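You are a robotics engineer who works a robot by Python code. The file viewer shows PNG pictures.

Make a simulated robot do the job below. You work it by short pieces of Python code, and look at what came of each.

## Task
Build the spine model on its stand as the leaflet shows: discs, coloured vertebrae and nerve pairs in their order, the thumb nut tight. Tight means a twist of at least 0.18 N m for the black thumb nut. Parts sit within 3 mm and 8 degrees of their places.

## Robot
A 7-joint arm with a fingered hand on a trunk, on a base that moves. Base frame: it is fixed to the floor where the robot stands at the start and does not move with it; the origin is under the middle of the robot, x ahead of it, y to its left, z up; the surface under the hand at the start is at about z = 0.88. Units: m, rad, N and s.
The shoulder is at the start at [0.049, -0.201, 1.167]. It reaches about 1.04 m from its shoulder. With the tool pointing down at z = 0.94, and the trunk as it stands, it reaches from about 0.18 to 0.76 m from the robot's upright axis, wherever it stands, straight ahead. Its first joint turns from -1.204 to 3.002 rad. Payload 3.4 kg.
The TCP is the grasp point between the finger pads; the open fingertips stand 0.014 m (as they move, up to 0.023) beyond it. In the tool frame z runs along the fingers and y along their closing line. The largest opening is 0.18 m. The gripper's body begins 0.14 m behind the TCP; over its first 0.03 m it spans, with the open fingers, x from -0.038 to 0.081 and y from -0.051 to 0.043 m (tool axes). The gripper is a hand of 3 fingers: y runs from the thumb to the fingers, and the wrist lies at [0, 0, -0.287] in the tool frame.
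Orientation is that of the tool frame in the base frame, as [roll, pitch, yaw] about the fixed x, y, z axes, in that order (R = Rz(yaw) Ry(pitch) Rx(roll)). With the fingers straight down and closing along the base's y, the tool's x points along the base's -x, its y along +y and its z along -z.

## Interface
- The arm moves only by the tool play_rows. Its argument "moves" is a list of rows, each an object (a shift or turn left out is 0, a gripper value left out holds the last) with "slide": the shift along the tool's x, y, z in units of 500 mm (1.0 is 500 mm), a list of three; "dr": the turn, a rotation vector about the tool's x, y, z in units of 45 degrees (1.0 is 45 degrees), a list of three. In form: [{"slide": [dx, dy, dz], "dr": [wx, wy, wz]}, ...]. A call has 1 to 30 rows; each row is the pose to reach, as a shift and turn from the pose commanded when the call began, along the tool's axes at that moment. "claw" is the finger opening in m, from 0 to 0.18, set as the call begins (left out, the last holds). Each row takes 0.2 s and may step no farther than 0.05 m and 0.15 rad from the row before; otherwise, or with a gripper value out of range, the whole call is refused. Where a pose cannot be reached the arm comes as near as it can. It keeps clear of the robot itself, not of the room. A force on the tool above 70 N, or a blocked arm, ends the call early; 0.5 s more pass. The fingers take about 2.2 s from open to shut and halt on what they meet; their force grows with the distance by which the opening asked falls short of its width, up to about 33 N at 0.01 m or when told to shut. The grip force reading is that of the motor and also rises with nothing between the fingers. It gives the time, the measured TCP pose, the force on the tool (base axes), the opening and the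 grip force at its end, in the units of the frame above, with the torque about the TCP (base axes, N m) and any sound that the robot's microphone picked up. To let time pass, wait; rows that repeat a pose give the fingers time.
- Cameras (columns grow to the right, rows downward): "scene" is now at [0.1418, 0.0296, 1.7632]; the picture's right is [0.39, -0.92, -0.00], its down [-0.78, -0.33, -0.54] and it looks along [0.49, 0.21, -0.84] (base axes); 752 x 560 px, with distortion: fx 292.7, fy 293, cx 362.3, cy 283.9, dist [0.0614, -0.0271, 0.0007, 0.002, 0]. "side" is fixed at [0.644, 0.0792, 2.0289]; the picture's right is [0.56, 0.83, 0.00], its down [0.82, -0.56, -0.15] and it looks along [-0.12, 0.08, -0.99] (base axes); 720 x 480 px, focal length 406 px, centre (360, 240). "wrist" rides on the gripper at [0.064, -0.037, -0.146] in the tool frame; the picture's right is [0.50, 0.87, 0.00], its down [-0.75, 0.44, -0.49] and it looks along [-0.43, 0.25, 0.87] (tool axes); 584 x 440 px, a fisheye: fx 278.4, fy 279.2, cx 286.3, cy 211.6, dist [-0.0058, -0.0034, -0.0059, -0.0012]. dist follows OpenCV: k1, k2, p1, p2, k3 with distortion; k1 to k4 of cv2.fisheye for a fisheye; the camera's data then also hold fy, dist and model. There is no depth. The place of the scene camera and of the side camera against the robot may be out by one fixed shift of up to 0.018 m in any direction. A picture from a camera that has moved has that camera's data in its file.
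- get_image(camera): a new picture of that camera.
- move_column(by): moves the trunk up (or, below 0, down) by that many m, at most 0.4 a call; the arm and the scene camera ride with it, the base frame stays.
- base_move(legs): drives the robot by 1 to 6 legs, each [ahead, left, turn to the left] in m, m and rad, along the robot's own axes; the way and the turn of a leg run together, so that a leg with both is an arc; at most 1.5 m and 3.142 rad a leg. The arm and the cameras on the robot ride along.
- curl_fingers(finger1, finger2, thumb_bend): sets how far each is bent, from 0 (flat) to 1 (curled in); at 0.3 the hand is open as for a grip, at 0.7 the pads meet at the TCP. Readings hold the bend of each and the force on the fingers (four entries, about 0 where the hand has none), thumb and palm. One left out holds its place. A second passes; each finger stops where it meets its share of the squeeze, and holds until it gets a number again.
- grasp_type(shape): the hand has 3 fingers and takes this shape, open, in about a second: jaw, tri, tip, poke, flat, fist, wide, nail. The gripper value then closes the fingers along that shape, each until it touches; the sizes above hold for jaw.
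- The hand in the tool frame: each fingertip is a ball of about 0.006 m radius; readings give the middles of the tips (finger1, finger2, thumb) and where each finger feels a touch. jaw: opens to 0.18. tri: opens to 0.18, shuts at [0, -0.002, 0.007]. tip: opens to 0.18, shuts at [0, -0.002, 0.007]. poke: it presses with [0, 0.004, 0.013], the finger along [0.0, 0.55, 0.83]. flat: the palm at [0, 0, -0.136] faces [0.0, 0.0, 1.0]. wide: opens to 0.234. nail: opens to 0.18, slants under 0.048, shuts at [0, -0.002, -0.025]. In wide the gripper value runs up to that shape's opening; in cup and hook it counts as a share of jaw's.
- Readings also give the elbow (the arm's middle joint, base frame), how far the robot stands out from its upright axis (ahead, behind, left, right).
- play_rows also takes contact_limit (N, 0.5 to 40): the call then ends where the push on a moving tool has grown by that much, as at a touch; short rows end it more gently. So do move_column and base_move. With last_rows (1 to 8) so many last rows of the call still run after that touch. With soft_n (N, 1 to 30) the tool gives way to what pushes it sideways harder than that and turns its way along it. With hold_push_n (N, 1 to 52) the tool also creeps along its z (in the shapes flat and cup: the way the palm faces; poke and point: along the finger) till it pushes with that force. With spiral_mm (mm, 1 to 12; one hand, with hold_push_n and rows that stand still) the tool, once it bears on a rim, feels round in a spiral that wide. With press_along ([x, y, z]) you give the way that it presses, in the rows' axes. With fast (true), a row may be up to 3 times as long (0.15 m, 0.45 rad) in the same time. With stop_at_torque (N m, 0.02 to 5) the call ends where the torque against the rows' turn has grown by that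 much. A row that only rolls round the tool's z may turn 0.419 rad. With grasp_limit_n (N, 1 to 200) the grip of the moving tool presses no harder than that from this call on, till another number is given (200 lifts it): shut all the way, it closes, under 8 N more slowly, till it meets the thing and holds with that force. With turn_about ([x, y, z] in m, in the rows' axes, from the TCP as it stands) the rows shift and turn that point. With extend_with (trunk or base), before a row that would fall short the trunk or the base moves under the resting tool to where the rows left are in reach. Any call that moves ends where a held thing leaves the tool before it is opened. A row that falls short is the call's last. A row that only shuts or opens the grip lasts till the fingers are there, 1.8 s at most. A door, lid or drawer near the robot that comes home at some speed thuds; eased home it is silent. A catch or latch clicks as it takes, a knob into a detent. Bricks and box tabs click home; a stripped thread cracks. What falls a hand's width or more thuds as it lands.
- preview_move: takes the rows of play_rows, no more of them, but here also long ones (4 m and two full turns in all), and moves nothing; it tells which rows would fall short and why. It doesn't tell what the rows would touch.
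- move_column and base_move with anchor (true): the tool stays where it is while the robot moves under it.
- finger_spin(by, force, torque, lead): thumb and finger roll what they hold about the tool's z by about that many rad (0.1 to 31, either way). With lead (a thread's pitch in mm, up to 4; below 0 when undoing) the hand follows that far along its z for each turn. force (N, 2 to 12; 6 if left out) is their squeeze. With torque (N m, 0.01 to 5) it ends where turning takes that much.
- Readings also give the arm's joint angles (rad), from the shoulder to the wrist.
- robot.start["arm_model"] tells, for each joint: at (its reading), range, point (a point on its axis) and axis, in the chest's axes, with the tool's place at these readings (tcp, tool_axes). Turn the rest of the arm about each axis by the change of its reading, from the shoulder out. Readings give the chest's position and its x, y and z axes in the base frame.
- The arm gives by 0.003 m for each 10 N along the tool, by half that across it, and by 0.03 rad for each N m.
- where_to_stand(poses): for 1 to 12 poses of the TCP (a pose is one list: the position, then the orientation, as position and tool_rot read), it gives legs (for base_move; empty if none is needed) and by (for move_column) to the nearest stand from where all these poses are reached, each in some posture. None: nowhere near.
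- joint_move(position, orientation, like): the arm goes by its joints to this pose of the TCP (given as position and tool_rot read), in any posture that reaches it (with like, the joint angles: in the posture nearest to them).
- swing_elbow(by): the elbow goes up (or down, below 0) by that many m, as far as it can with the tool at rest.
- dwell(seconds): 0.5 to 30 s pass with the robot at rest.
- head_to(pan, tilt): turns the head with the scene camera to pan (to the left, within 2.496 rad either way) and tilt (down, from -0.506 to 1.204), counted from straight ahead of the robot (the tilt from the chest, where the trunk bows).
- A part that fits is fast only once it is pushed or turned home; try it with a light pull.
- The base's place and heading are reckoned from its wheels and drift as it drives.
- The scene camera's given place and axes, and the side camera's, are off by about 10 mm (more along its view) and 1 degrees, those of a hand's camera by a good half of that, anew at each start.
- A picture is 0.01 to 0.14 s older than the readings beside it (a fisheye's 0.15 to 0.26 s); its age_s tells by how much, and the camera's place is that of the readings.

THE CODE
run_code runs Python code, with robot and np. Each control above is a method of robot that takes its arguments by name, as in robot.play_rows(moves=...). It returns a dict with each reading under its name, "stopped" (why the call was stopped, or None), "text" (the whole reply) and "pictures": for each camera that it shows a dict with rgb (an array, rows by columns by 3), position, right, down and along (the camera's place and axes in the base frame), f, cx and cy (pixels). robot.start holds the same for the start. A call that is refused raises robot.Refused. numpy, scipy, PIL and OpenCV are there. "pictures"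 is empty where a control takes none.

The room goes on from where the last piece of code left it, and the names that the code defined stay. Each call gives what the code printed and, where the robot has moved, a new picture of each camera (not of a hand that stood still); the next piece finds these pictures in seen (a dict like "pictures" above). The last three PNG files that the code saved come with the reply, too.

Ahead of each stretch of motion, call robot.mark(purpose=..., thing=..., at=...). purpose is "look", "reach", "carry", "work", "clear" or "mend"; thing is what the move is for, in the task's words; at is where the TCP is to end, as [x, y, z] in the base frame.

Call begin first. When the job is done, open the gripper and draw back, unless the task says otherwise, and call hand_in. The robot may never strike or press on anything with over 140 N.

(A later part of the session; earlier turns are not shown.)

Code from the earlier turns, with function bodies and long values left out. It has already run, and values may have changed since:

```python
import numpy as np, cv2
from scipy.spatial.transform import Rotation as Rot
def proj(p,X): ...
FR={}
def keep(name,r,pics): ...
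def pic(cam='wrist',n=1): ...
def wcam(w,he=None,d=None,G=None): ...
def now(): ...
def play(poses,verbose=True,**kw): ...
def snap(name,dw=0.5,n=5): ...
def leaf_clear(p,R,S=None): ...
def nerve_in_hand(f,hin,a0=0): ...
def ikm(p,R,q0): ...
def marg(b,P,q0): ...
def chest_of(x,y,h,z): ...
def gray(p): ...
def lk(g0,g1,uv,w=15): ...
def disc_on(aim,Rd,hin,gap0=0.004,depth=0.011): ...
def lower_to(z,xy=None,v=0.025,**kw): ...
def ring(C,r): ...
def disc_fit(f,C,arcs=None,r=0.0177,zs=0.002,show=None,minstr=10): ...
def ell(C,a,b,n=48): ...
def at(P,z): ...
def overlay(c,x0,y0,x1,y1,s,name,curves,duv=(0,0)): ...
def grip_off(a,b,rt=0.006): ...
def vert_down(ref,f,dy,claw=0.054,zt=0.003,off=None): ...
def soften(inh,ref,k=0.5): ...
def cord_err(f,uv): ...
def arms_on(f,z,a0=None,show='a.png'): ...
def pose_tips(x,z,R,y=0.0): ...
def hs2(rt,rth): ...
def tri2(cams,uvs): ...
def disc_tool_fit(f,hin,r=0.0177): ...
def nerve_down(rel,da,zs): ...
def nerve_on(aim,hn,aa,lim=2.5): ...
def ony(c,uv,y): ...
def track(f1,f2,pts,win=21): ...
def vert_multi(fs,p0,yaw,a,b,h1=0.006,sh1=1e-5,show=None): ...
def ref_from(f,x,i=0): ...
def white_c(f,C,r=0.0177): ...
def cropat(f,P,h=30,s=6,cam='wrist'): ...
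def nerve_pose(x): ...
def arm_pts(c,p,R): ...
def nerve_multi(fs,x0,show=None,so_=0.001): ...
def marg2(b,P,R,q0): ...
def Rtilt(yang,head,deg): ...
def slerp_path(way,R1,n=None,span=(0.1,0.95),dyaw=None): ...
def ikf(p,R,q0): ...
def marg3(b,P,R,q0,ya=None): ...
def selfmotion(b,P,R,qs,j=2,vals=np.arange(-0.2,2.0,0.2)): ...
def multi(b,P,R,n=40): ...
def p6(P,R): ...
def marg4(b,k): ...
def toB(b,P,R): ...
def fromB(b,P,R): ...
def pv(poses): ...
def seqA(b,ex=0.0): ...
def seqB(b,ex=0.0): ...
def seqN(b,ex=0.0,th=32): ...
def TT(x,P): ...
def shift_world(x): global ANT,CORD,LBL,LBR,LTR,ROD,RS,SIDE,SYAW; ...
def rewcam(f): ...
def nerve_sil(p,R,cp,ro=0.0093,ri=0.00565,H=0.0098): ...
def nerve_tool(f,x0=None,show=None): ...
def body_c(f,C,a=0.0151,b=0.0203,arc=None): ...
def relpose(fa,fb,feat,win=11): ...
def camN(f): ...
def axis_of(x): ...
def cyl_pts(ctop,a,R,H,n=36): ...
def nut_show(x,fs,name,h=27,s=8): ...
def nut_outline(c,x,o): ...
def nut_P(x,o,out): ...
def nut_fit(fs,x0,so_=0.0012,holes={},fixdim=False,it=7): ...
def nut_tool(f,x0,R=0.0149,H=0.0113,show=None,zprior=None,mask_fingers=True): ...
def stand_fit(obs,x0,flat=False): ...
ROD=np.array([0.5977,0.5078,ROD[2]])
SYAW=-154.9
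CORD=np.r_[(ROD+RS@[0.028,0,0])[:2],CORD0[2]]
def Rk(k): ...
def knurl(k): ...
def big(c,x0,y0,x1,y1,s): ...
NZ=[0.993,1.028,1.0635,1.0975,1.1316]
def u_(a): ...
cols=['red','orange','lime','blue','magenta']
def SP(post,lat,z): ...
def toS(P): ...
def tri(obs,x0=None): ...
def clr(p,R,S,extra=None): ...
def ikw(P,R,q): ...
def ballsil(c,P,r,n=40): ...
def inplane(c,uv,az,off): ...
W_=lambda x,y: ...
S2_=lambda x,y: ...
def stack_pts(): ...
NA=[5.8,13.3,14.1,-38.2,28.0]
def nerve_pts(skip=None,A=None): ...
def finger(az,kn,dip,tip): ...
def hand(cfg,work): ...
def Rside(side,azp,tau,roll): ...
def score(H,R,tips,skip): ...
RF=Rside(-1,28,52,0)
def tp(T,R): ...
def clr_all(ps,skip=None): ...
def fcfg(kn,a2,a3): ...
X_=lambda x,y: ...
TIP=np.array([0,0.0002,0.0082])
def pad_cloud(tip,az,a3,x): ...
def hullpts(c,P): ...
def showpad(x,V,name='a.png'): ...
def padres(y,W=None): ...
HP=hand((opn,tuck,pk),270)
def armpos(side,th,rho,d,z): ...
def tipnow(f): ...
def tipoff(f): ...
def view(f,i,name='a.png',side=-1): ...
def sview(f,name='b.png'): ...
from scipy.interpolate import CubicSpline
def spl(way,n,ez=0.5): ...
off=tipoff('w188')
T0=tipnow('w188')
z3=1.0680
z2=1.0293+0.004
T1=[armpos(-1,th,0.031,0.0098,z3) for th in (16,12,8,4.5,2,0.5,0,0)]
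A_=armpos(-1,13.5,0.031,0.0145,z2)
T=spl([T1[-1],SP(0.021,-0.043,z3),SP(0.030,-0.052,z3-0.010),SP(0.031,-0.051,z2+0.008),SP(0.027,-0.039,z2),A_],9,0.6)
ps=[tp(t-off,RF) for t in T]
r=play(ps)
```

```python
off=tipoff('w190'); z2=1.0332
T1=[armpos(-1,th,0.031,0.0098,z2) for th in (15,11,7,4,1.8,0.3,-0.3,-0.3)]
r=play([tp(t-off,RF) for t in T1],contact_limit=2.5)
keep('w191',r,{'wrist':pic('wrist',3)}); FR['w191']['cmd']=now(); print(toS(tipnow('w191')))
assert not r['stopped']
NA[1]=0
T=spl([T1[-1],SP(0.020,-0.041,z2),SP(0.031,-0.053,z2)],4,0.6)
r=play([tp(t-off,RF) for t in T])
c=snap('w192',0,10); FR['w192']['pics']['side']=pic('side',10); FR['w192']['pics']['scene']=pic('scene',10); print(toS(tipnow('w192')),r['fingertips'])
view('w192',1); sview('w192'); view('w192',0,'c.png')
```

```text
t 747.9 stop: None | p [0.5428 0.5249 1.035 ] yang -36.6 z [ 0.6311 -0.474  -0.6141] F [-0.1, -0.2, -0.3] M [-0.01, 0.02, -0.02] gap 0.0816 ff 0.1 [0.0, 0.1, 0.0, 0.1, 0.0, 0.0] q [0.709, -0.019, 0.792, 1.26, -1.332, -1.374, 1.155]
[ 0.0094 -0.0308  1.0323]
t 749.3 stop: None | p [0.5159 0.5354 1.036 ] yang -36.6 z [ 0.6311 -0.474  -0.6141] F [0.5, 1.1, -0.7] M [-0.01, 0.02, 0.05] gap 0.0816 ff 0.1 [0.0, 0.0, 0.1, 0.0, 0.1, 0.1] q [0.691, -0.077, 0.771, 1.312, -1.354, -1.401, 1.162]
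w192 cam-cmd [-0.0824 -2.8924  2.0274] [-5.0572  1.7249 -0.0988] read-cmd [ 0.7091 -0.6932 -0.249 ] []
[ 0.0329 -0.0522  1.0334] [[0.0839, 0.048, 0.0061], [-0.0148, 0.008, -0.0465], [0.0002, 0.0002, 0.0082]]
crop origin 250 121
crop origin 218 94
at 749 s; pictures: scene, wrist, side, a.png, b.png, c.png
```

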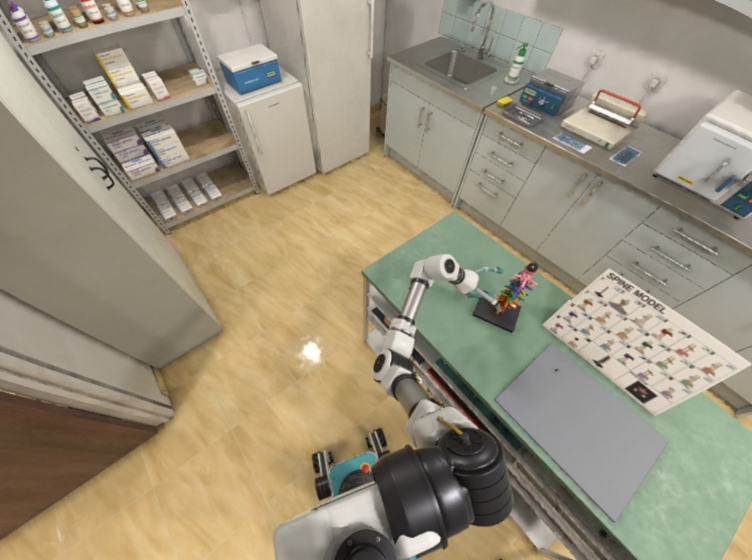

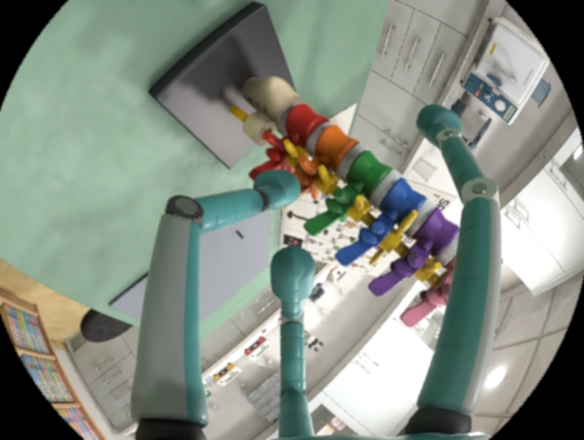

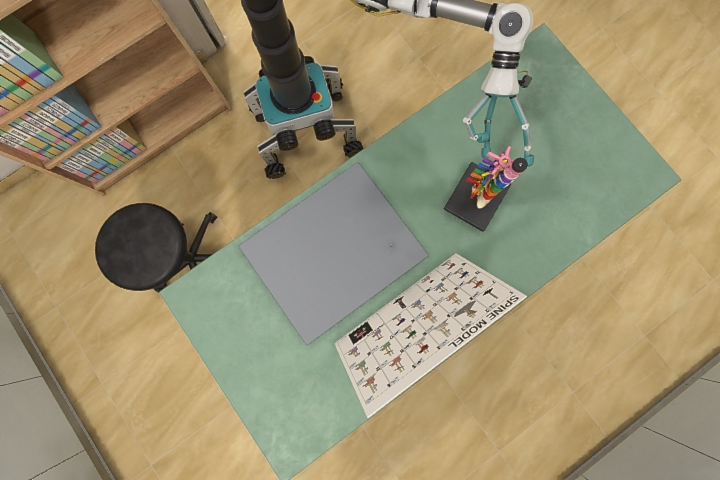

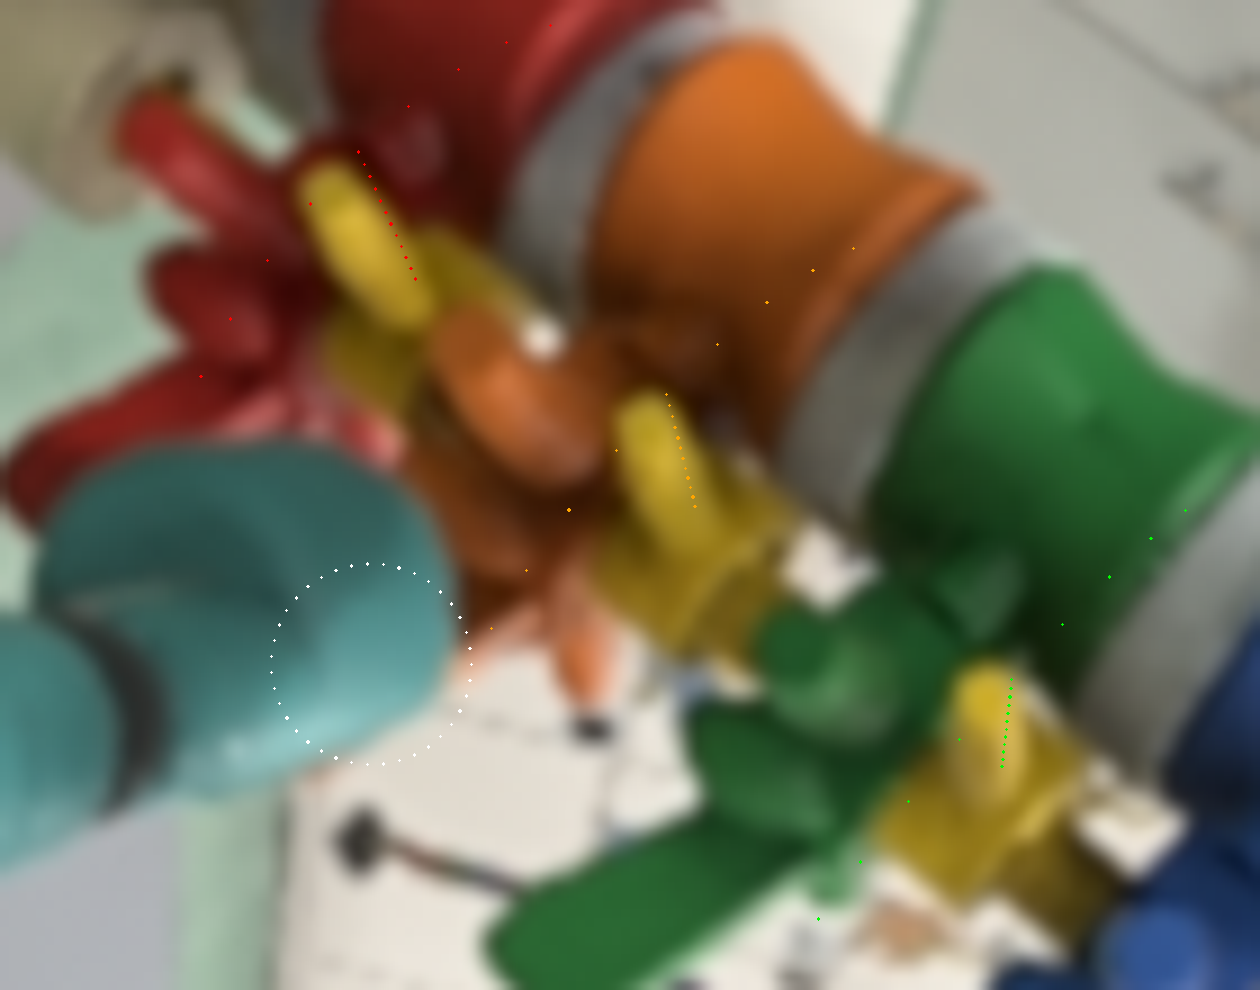

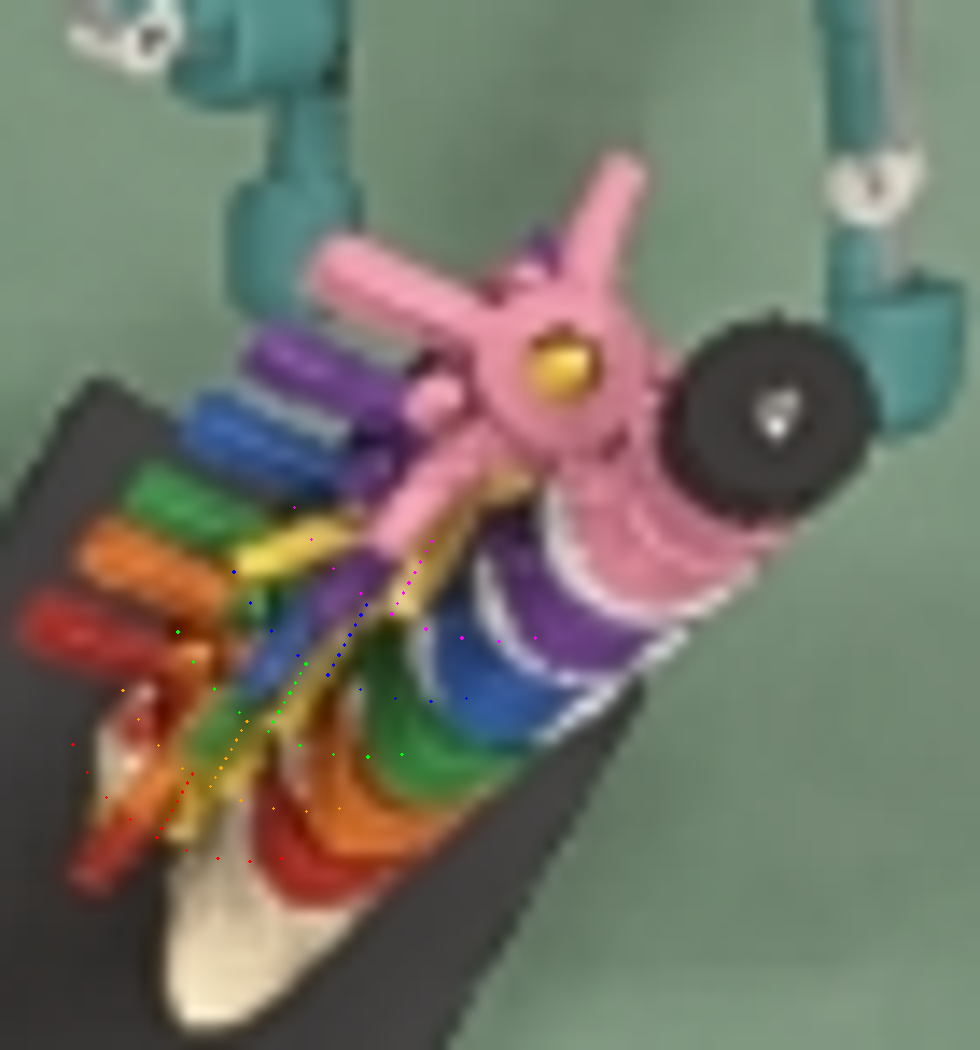

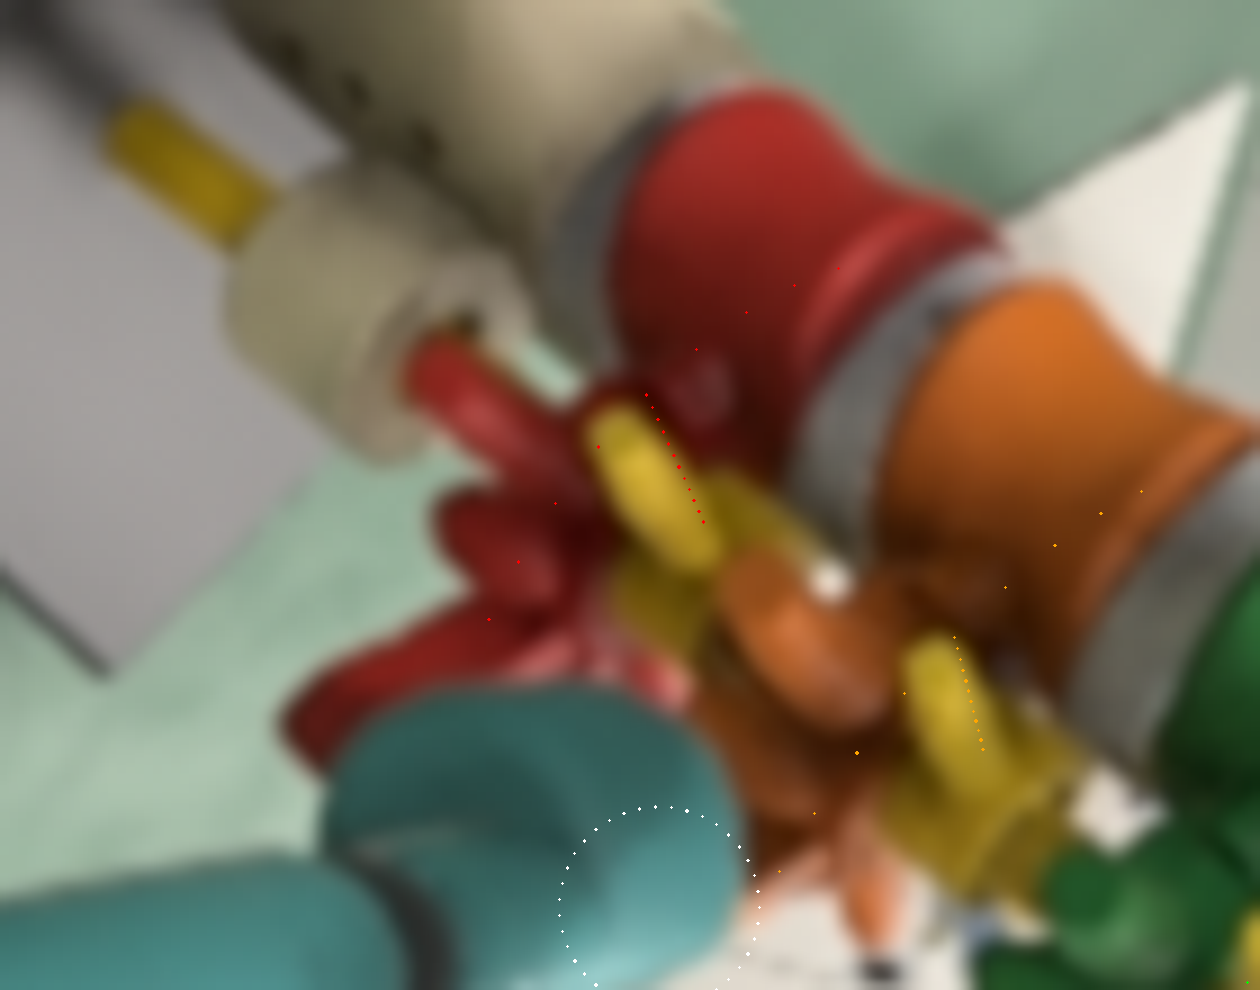

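```python
off=tipoff('w190'); z1=0.9982; p0,_=now(); T0=p0+RF@TIP+off
A_=armpos(-1,6,0.031,0.0135,z1)
T=list(spl([T0,SP(0.032,-0.053,z2-0.014),SP(0.029,-0.049,z1+0.005),SP(0.023,-0.038,z1),A_],7,0.6))
T1=[armpos(-1,th,0.031,0.0098,z1) for th in (8,4.5,1.8,0.3,-0.3,-0.3)]
print(clr_all([tp(t,RF) for t in T+T1],0),pv([tp(t-off,RF) for t in T+T1]))
robot.mark(purpose='mend',thing='lowest nerve pair, turned while the nut was spun',at=list(np.round(tp(T1[-1],RF)[0],4)))
assert clr_all([tp(t,RF) for t in T+T1],0)[0]>0.003
r=play([tp(t-off,RF) for t in T+T1],contact_limit=2.5)
c=snap('w193',0,8); FR['w193']['pics']['side']=pic('side',10); print(toS(tipnow('w193')),r['fingertips'])
view('w193',0); sview('w193')
```

```text
(0.0063, array([0.   , 0.   , 0.008]), array([ 0.006, -0.031,  0.982])) every row is in reach
t 752.9 stop: None | p [0.5436 0.5243 1.0012] yang -36.6 z [ 0.6311 -0.474  -0.6141] F [-0.1, -0.2, -0.6] M [-0.05, -0.02, 0.01] gap 0.0816 ff 0.0 [0.0, 0.1, 0.0, 0.1, 0.1, 0.1] q [0.674, -0.014, 0.794, 1.206, -1.319, -1.344, 1.227]
w193 cam-cmd [ 0.773  -1.6604  1.1687] [-4.3668  2.6458 -1.8262] read-cmd [-0.2468 -0.9787 -0.049 ] []
[ 0.0103 -0.031   0.9975] [[0.0839, 0.048, 0.0061], [-0.0148, 0.008, -0.0465], [0.0002, 0.0002, 0.0082]]
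crop origin 225 134
at 753 s; pictures: scene, wrist, side, a.png, b.png
```

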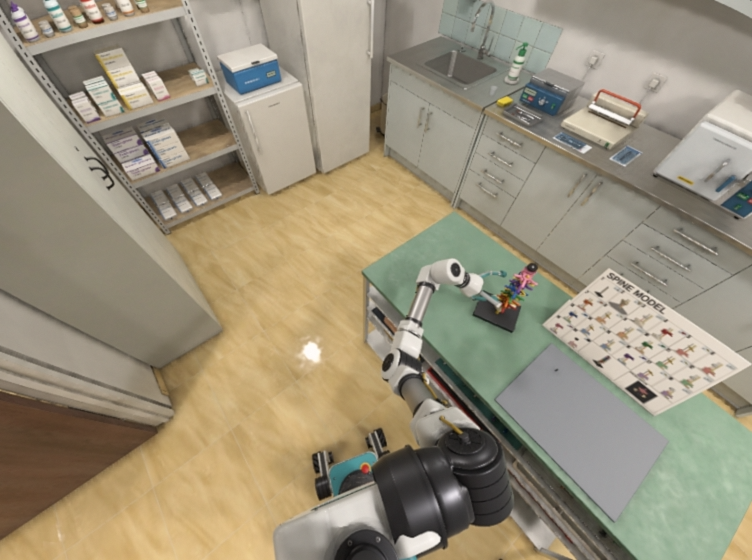

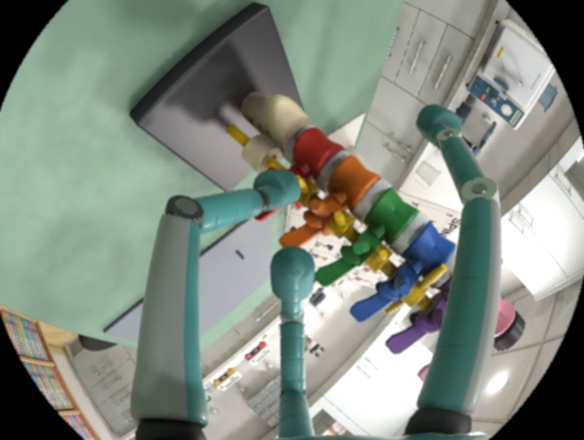

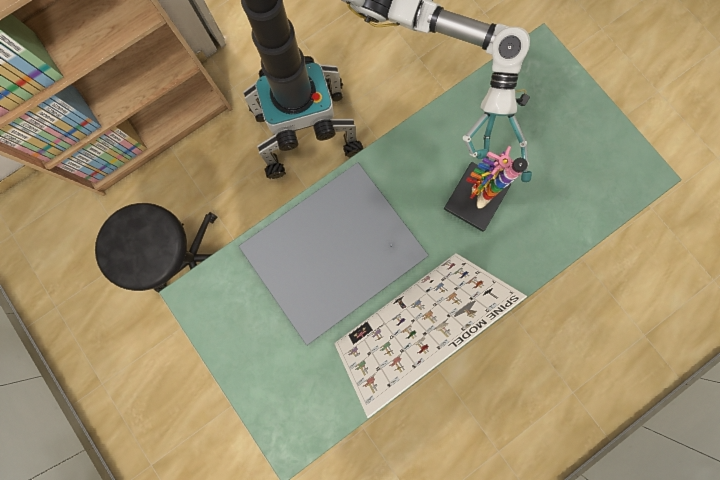

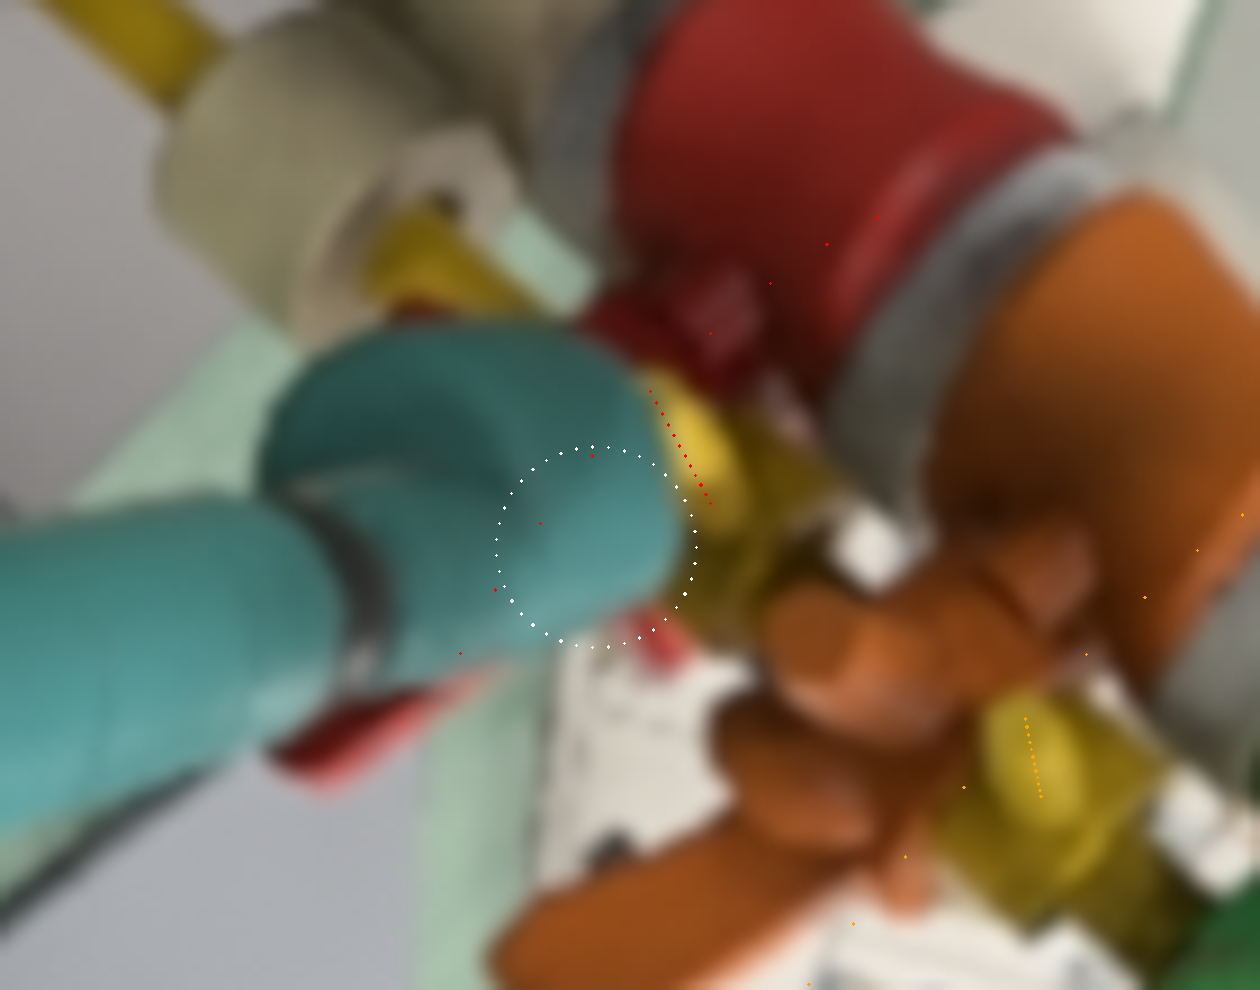

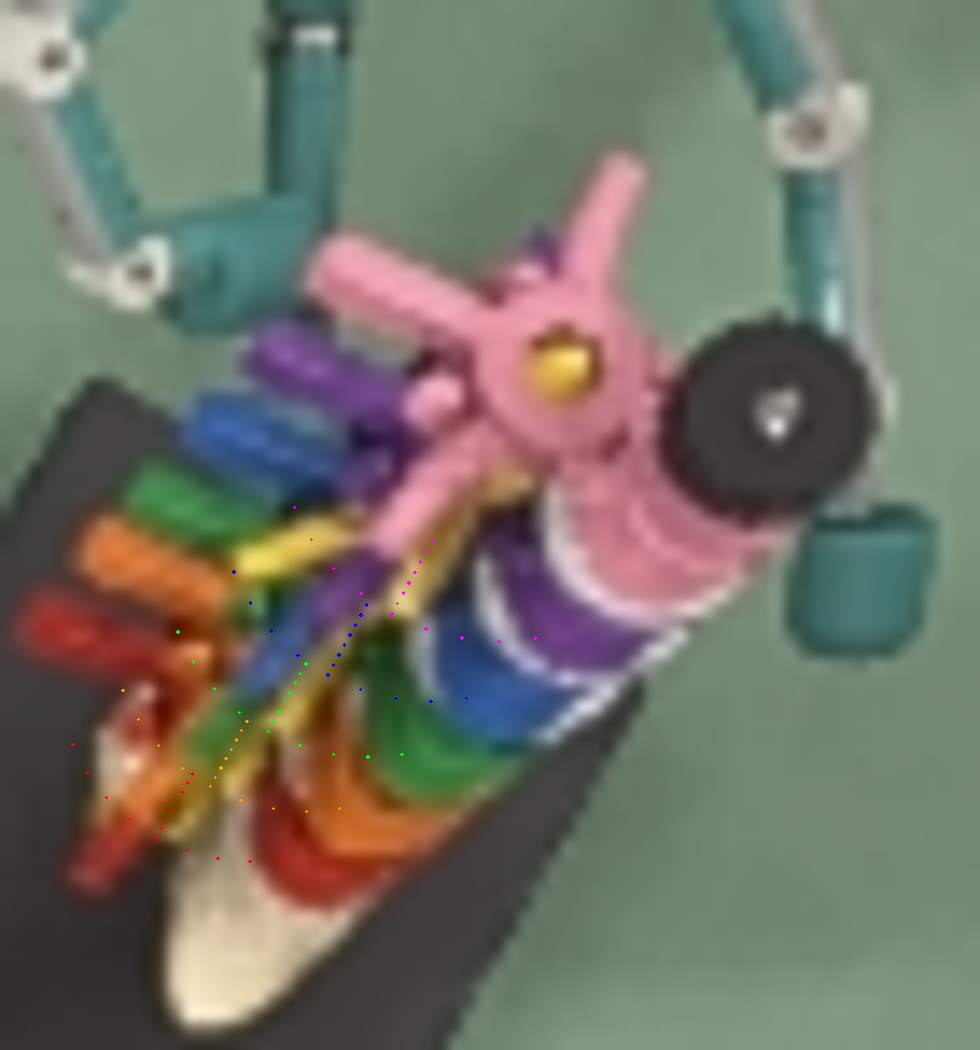

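```python
NA[0]=0
RN=Rside(1,38,52,0); z4=1.098+0.004
def Raz(a,tau): # a: 0 = far lateral, 90 = posterior, 180 = near lateral
    hd=SYAW-90+a; return Rtilt(hd-180,hd,tau)
print(np.abs(Raz(28,52)-RF).max(),np.abs(Raz(142,52)-RN).max())
off=tipoff('w190'); p0,_=now(); T0=p0+RF@TIP+off
A4=armpos(1,38,0.036,0.019,z4); print(toS(A4))
key=np.array([[*toS(T0),28,52],[0.022,-0.044,0.9985,28,52],[0.048,-0.064,1.008,33,50],[0.088,-0.055,1.045,56,42],[0.105,-0.005,1.088,88,37],[0.092,0.040,1.108,120,43],[0.066,0.046,1.106,138,50],[0.050,0.034,z4,142,52],[*toS(A4),142,52]])
tt=np.array([0,2.2,4.6,8.6,13,17.6,21,23.3,26])
from scipy.interpolate import PchipInterpolator
fP=CubicSpline(tt,key[:,:3],bc_type='clamped'); fA=PchipInterpolator(tt,key[:,3:])
tr=[(SP(*fP(t)),Raz(*fA(t))) for t in np.arange(1,27)]
ps=[tp(T-off*(1-i/25),R) for i,(T,R) in enumerate(tr)]
S=np.vstack(HP)
print([round(clr(*tp(T,R),S,nerve_pts())[0]*1e3) for T,R in tr])
print(clr(*tp(*tr[-1]),S,nerve_pts()),min(leaf_clear(p,R,S)[0] for p,R in ps))
print(max(np.linalg.norm(Rot.from_matrix(b[1]@a[1].T).as_rotvec()) for a,b in zip(ps[:-1],ps[1:])),max(np.linalg.norm(b[0]-a[0]) for a,b in zip(ps[:-1],ps[1:])))
print(pv(ps))
for th in (38,25,12,0): print(th,score(HP,RN,[armpos(1,th,0.031,0.0098,z4)],3))
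```

```text
0.0 0.0
[0.0371 0.0167 1.102 ]
[3, 11, 21, 32, 43, 52, 54, 56, 56, 57, 56, 54, 53, 54, 54, 54, 54, 53, 50, 47, 41, 32, 24, 15, 9, 7]
(0.007, array([0.004, 0.001, 0.009]), array([ 0.042, -0.   ,  1.11 ])) 0.2153
0.13299270231644547 0.016734672750792177
every row is in reach
38 ((0.0108, array([-0.041,  0.028, -0.033]), array([0.008, 0.036, 1.156])), (0.0056, array([-0.004,  0.001,  0.009]), array([0.013, 0.011, 1.094])))
25 ((0.0172, array([-0.023,  0.021, -0.037]), array([0.008, 0.036, 1.156])), (0.0059, array([0.   , 0.   , 0.008]), array([0.013, 0.011, 1.094])))
12 ((0.0194, array([-0.023,  0.021, -0.037]), array([0.008, 0.036, 1.156])), (0.0069, array([0.004, 0.001, 0.009]), array([0.013, 0.011, 1.094])))
0 ((0.0197, array([ 0.073,  0.047, -0.03 ]), array([ 0.042, -0.   ,  1.151])), (0.0056, array([0.   , 0.   , 0.008]), array([0.007, 0.031, 1.087])))
at 753 s; pictures: scene, wrist, side
```

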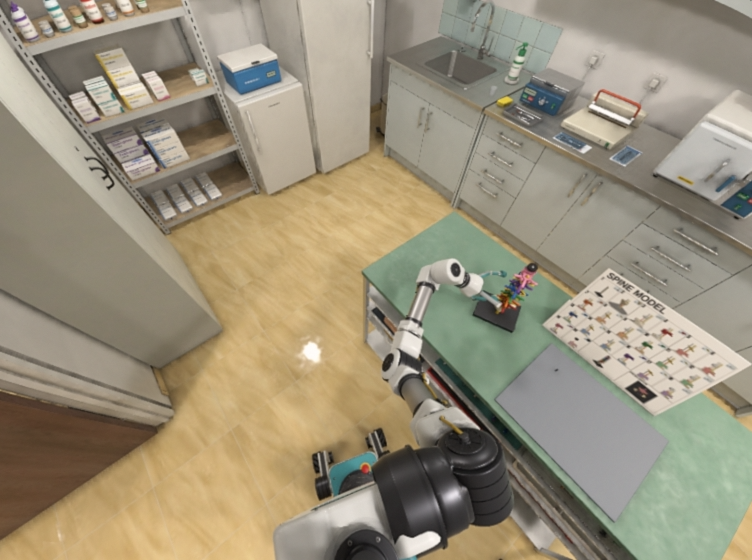

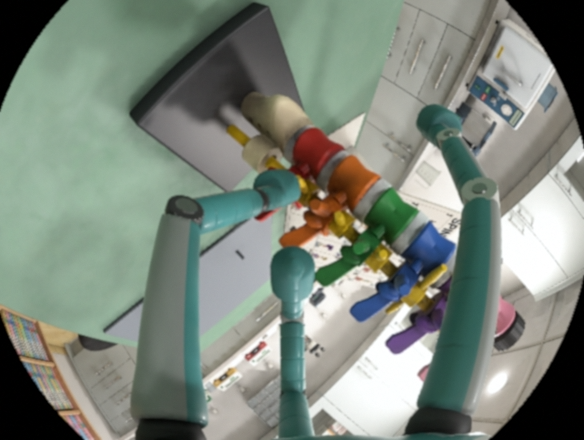

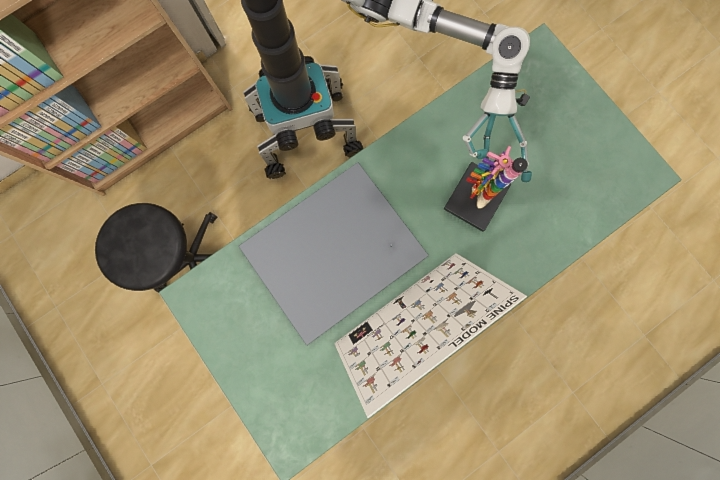

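```python
key=np.array([[*toS(T0),28,52],[0.022,-0.044,0.9985,28,52],[0.048,-0.064,1.008,33,50],[0.088,-0.055,1.045,56,42],[0.105,-0.005,1.088,88,37],[0.092,0.040,1.106,120,43],[0.068,0.047,1.104,138,50],[0.050,0.037,z4,142,52]])
tt=np.array([0,2.2,4.6,8.6,13,17.6,21,24])
fP=CubicSpline(tt,key[:,:3],bc_type='clamped'); fA=PchipInterpolator(tt,key[:,3:])
tr=[(SP(*fP(t)),Raz(*fA(t))) for t in np.arange(1,25)]
ps=[tp(T-off*(1-i/23),R) for i,(T,R) in enumerate(tr)]
print([round(clr(*tp(T,R),S,nerve_pts())[0]*1e3) for T,R in tr],pv(ps))
robot.mark(purpose='mend',thing='fourth nerve pair, turned while the nut was spun',at=list(np.round(tp(armpos(1,0,0.031,0.0098,z4),RN)[0],4)))
r=play(ps)
c=snap('w194',0,8); FR['w194']['pics']['side']=pic('side',10); print(toS(tipnow('w194')),r['fingertips'],r['elbow'])
def view(f,i,name='a.png',side=-1,hw=70,hh=55,s=9):
    c=wcam(FR[f]['pics']['wrist']); cur=[]
    for z,col in zip(NZ,cols):
        cur.append(([SP(0,sd*t,z+0.0008) for t in np.linspace(0.01,0.0345,12) for sd in (-1,1)],col))
        cur.append(([SP(0,0,z+0.0008)+side*0.0345*u_(SYAW+90+a) for a in np.arange(-40,41,10)],col))
    cur.append((ballsil(c,tipnow(f),0.007),'white')); cur.append(([ROD,CORD]+[SP(0.008,sd*l,z-0.0105) for l,z in zip((0.042,0.041,0.040,0.040,0.0395,0.039),NZ+[1.1664]) for sd in (-1,1)],'cyan'))
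    u0=proj(c,SP(0.005,side*0.02,NZ[i]))[0].astype(int); overlay(c,u0[0]-hw,u0[1]-hh,u0[0]+hw,u0[1]+hh,s,name,cur); print('crop origin',u0[0]-hw,u0[1]-hh)
view('w194',3,'a.png',1,110,100,7); sview('w194')
```

```text
[3, 11, 21, 32, 43, 52, 54, 56, 56, 57, 56, 54, 53, 54, 54, 54, 54, 54, 52, 49, 43, 33, 25, 22] every row is in reach
t 758.3 stop: None | p [0.5419 0.4343 1.1081] yang 77.0 z [ 0.1753  0.7664 -0.618 ] F [-0.2, 0.1, -0.4] M [0.01, -0.03, 0.0] gap 0.0816 ff 0.1 [0.0, 0.0, 0.0, 0.0, 0.0, 0.0] q [0.042, 0.552, 1.215, 1.834, 1.058, -1.808, -0.75]
w194 cam-cmd [1.101  0.0109 1.0406] [-2.8799 -2.7571 -1.3377] read-cmd [ 0.609  -0.4878  1.2092] []
[0.049  0.0375 1.103 ] [[0.0839, 0.048, 0.0061], [-0.0148, 0.008, -0.0465], [0.0002, 0.0002, 0.0082]] [0.1721, 0.221, 1.0967]
crop origin 187 109
at 758 s; pictures: scene, wrist, side, a.png, b.png
```

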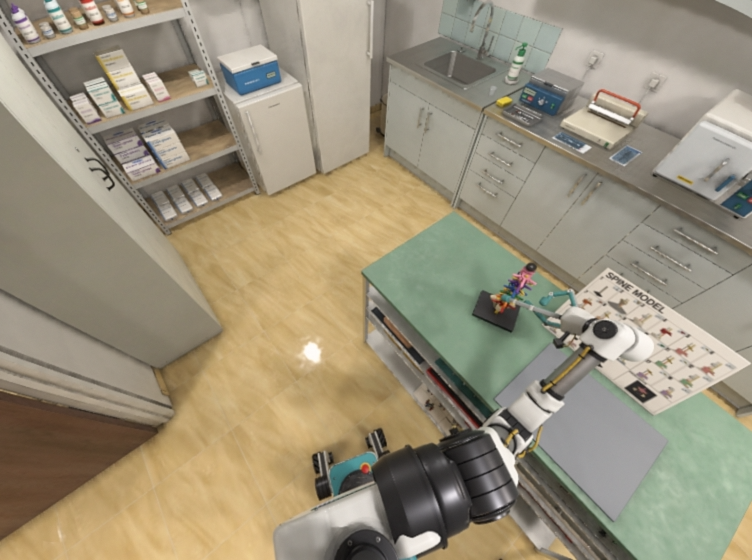

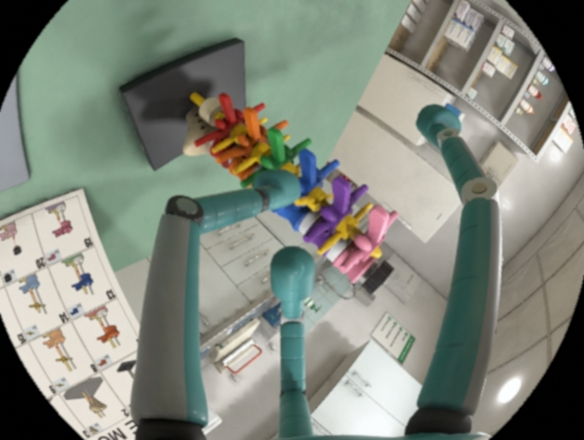

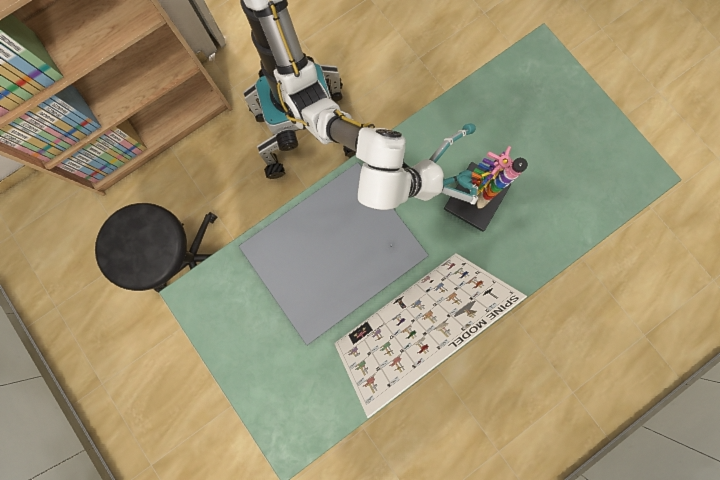

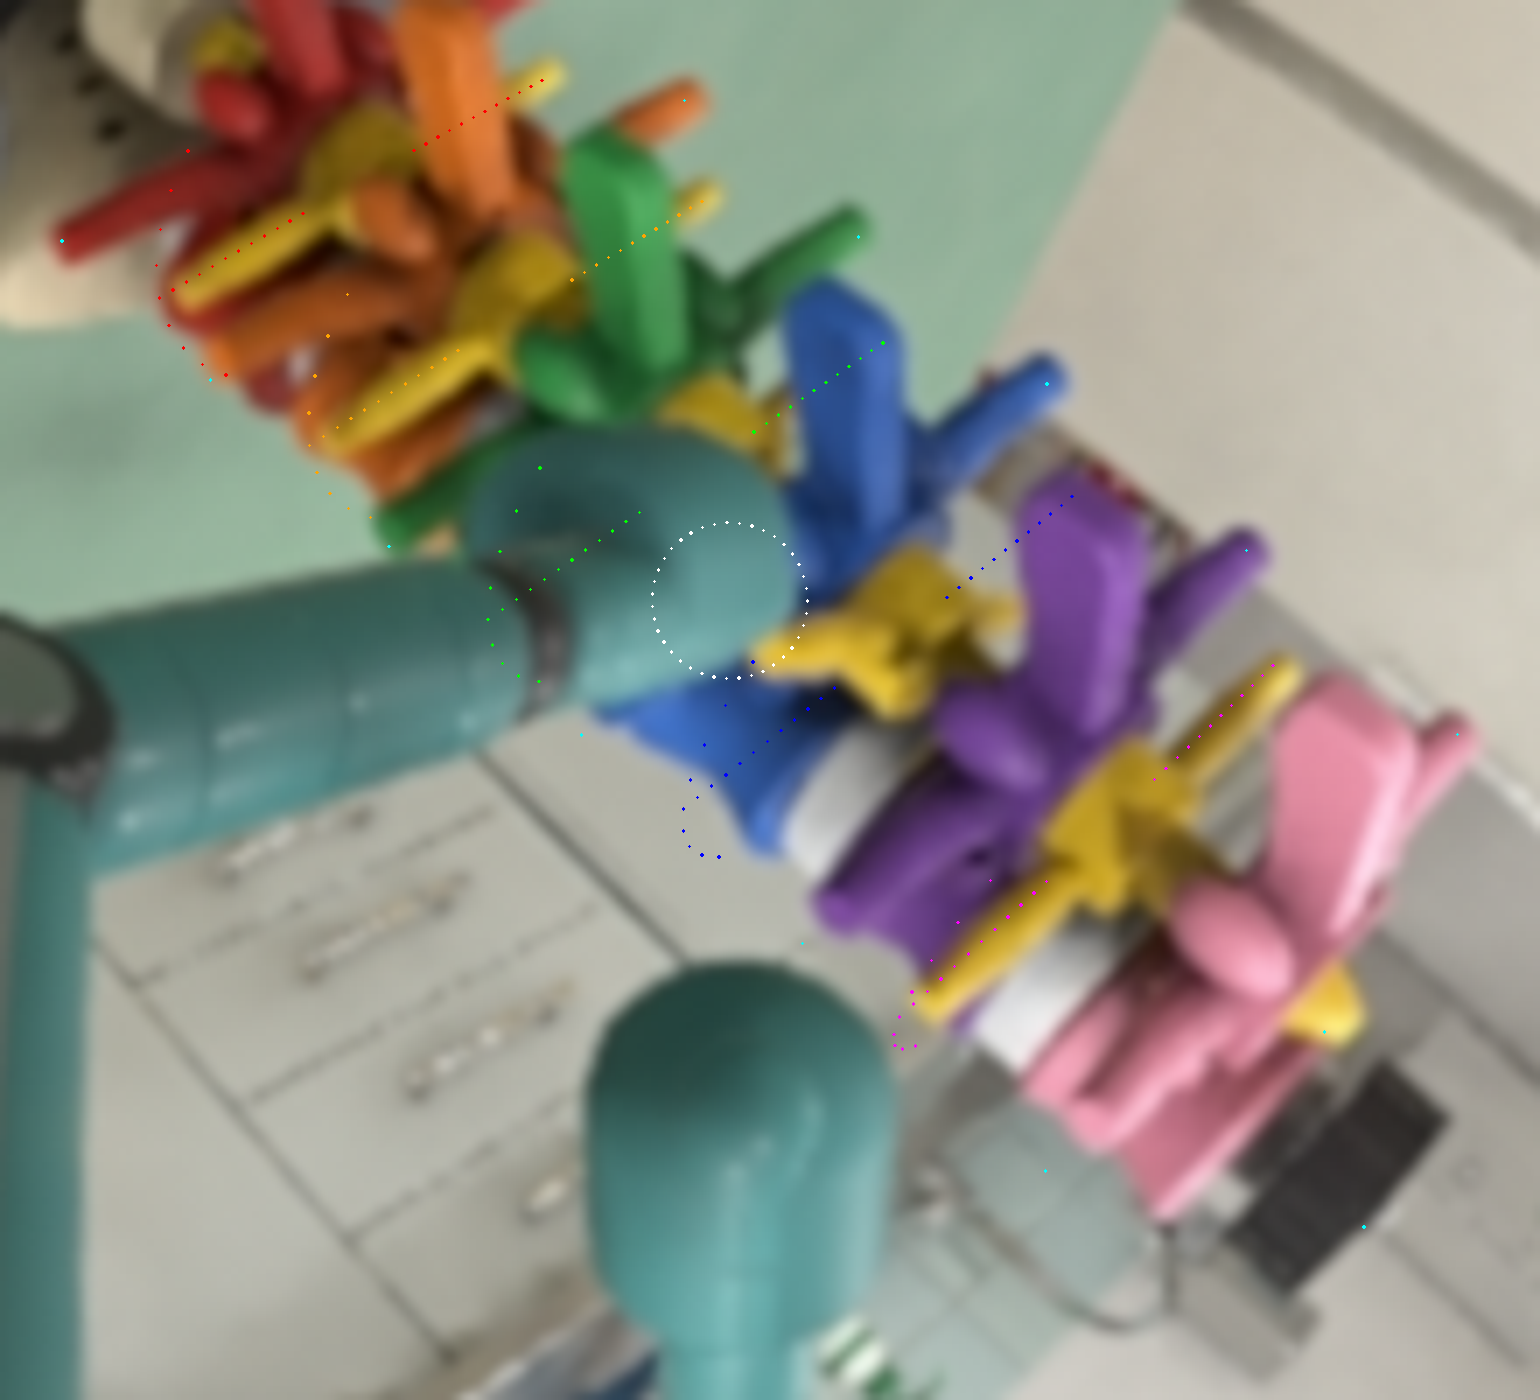

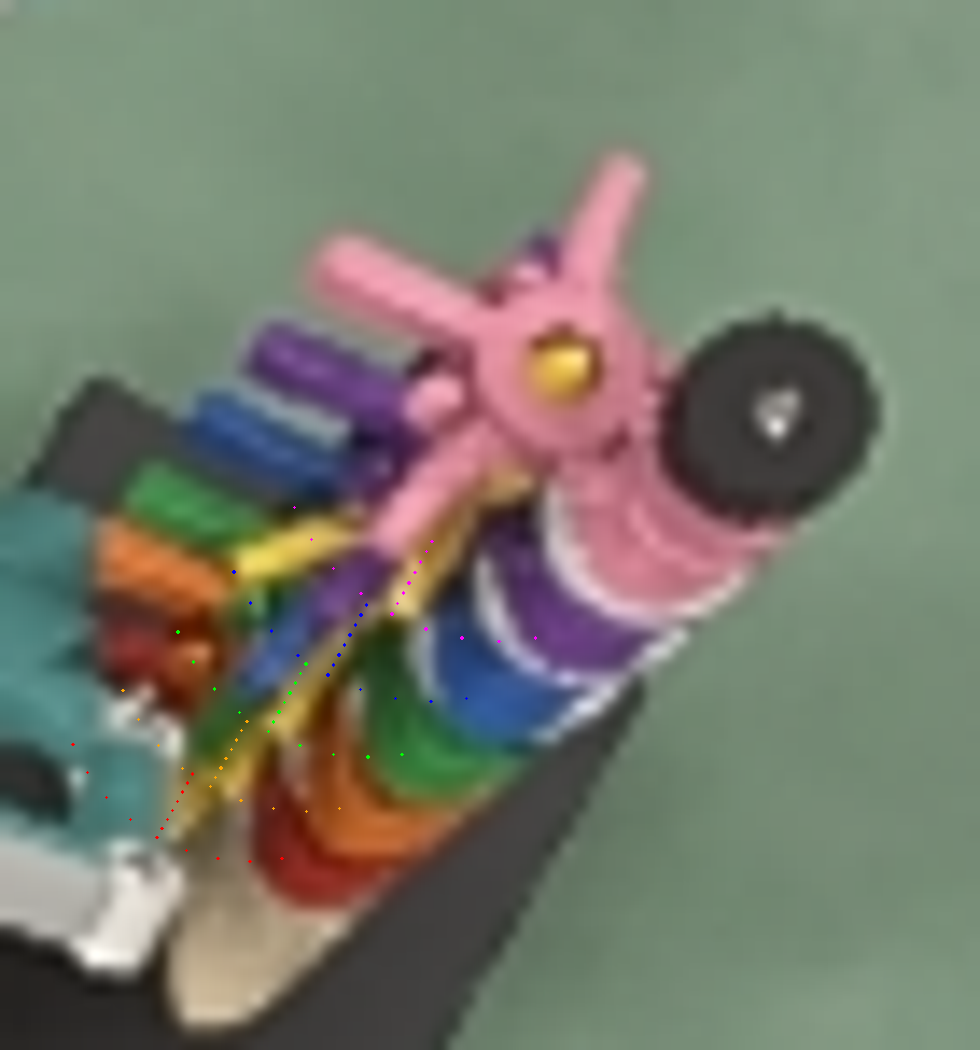

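```python
off=(tipoff('w194')+np.array([0.0006,-0.0005,0.0012]))/2; p0,_=now(); T0=p0+RN@TIP+off; z4=1.1022
T=[T0*0.6+0.4*armpos(1,38,0.038,0.014,z4),armpos(1,38,0.040,0.0135,z4),armpos(1,38,0.035,0.012,z4)]+[armpos(1,th,rho,0.0098,z4) for th,rho in ((37,.033),(32,.032),(27,.031),(22,.031),(17,.031),(12.5,.031),(8.5,.031),(6,.031),(5,.031))]
print(toS(np.array(T)).round(4),clr_all([tp(t,RN) for t in T],3))
assert clr_all([tp(t,RN) for t in T],3)[0]>0.003
r=play([tp(t-off,RN) for t in T],contact_limit=2.5)
c=snap('w195',0,8); FR['w195']['pics']['side']=pic('side',10); FR['w195']['pics']['scene']=pic('scene',10); print(toS(tipnow('w195')),r['fingertips'])
view('w195',3,'a.png',-1,110,100,7); sview('w195')
```

```text
[[0.0434 0.0311 1.1027]
 [0.0353 0.0232 1.1022]
 [0.031  0.0202 1.1022]
 [0.0277 0.0205 1.1022]
 [0.0253 0.0219 1.1022]
 [0.0228 0.0232 1.1022]
 [0.0207 0.0251 1.1022]
 [0.0184 0.0268 1.1022]
 [0.0163 0.0281 1.1022]
 [0.0143 0.0292 1.1022]
 [0.013  0.0298 1.1022]
 [0.0125 0.03   1.1022]] (0.0061, array([0.   , 0.   , 0.008]), array([0.013, 0.011, 1.094]))
t 761.6 stop: None | p [0.5712 0.4564 1.1062] yang 77.1 z [ 0.1765  0.7661 -0.618 ] F [0.6, -0.2, 0.1] M [0.02, 0.01, 0.0] gap 0.0816 ff 0.1 [0.0, 0.0, 0.1, 0.0, 0.0, 0.0] q [0.024, 0.628, 1.131, 1.726, 1.082, -1.698, -0.738]
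w195 cam-cmd [ 0.9722 -0.009   0.5919] [-2.191  -1.217   0.0173] read-cmd [-0.2628 -0.8766  0.2223] []
[0.0123 0.0299 1.1017] [[0.0839, 0.048, 0.0061], [-0.0148, 0.008, -0.0465], [0.0002, 0.0002, 0.0082]]
crop origin 223 60
at 762 s; pictures: scene, wrist, side, a.png, b.png
```

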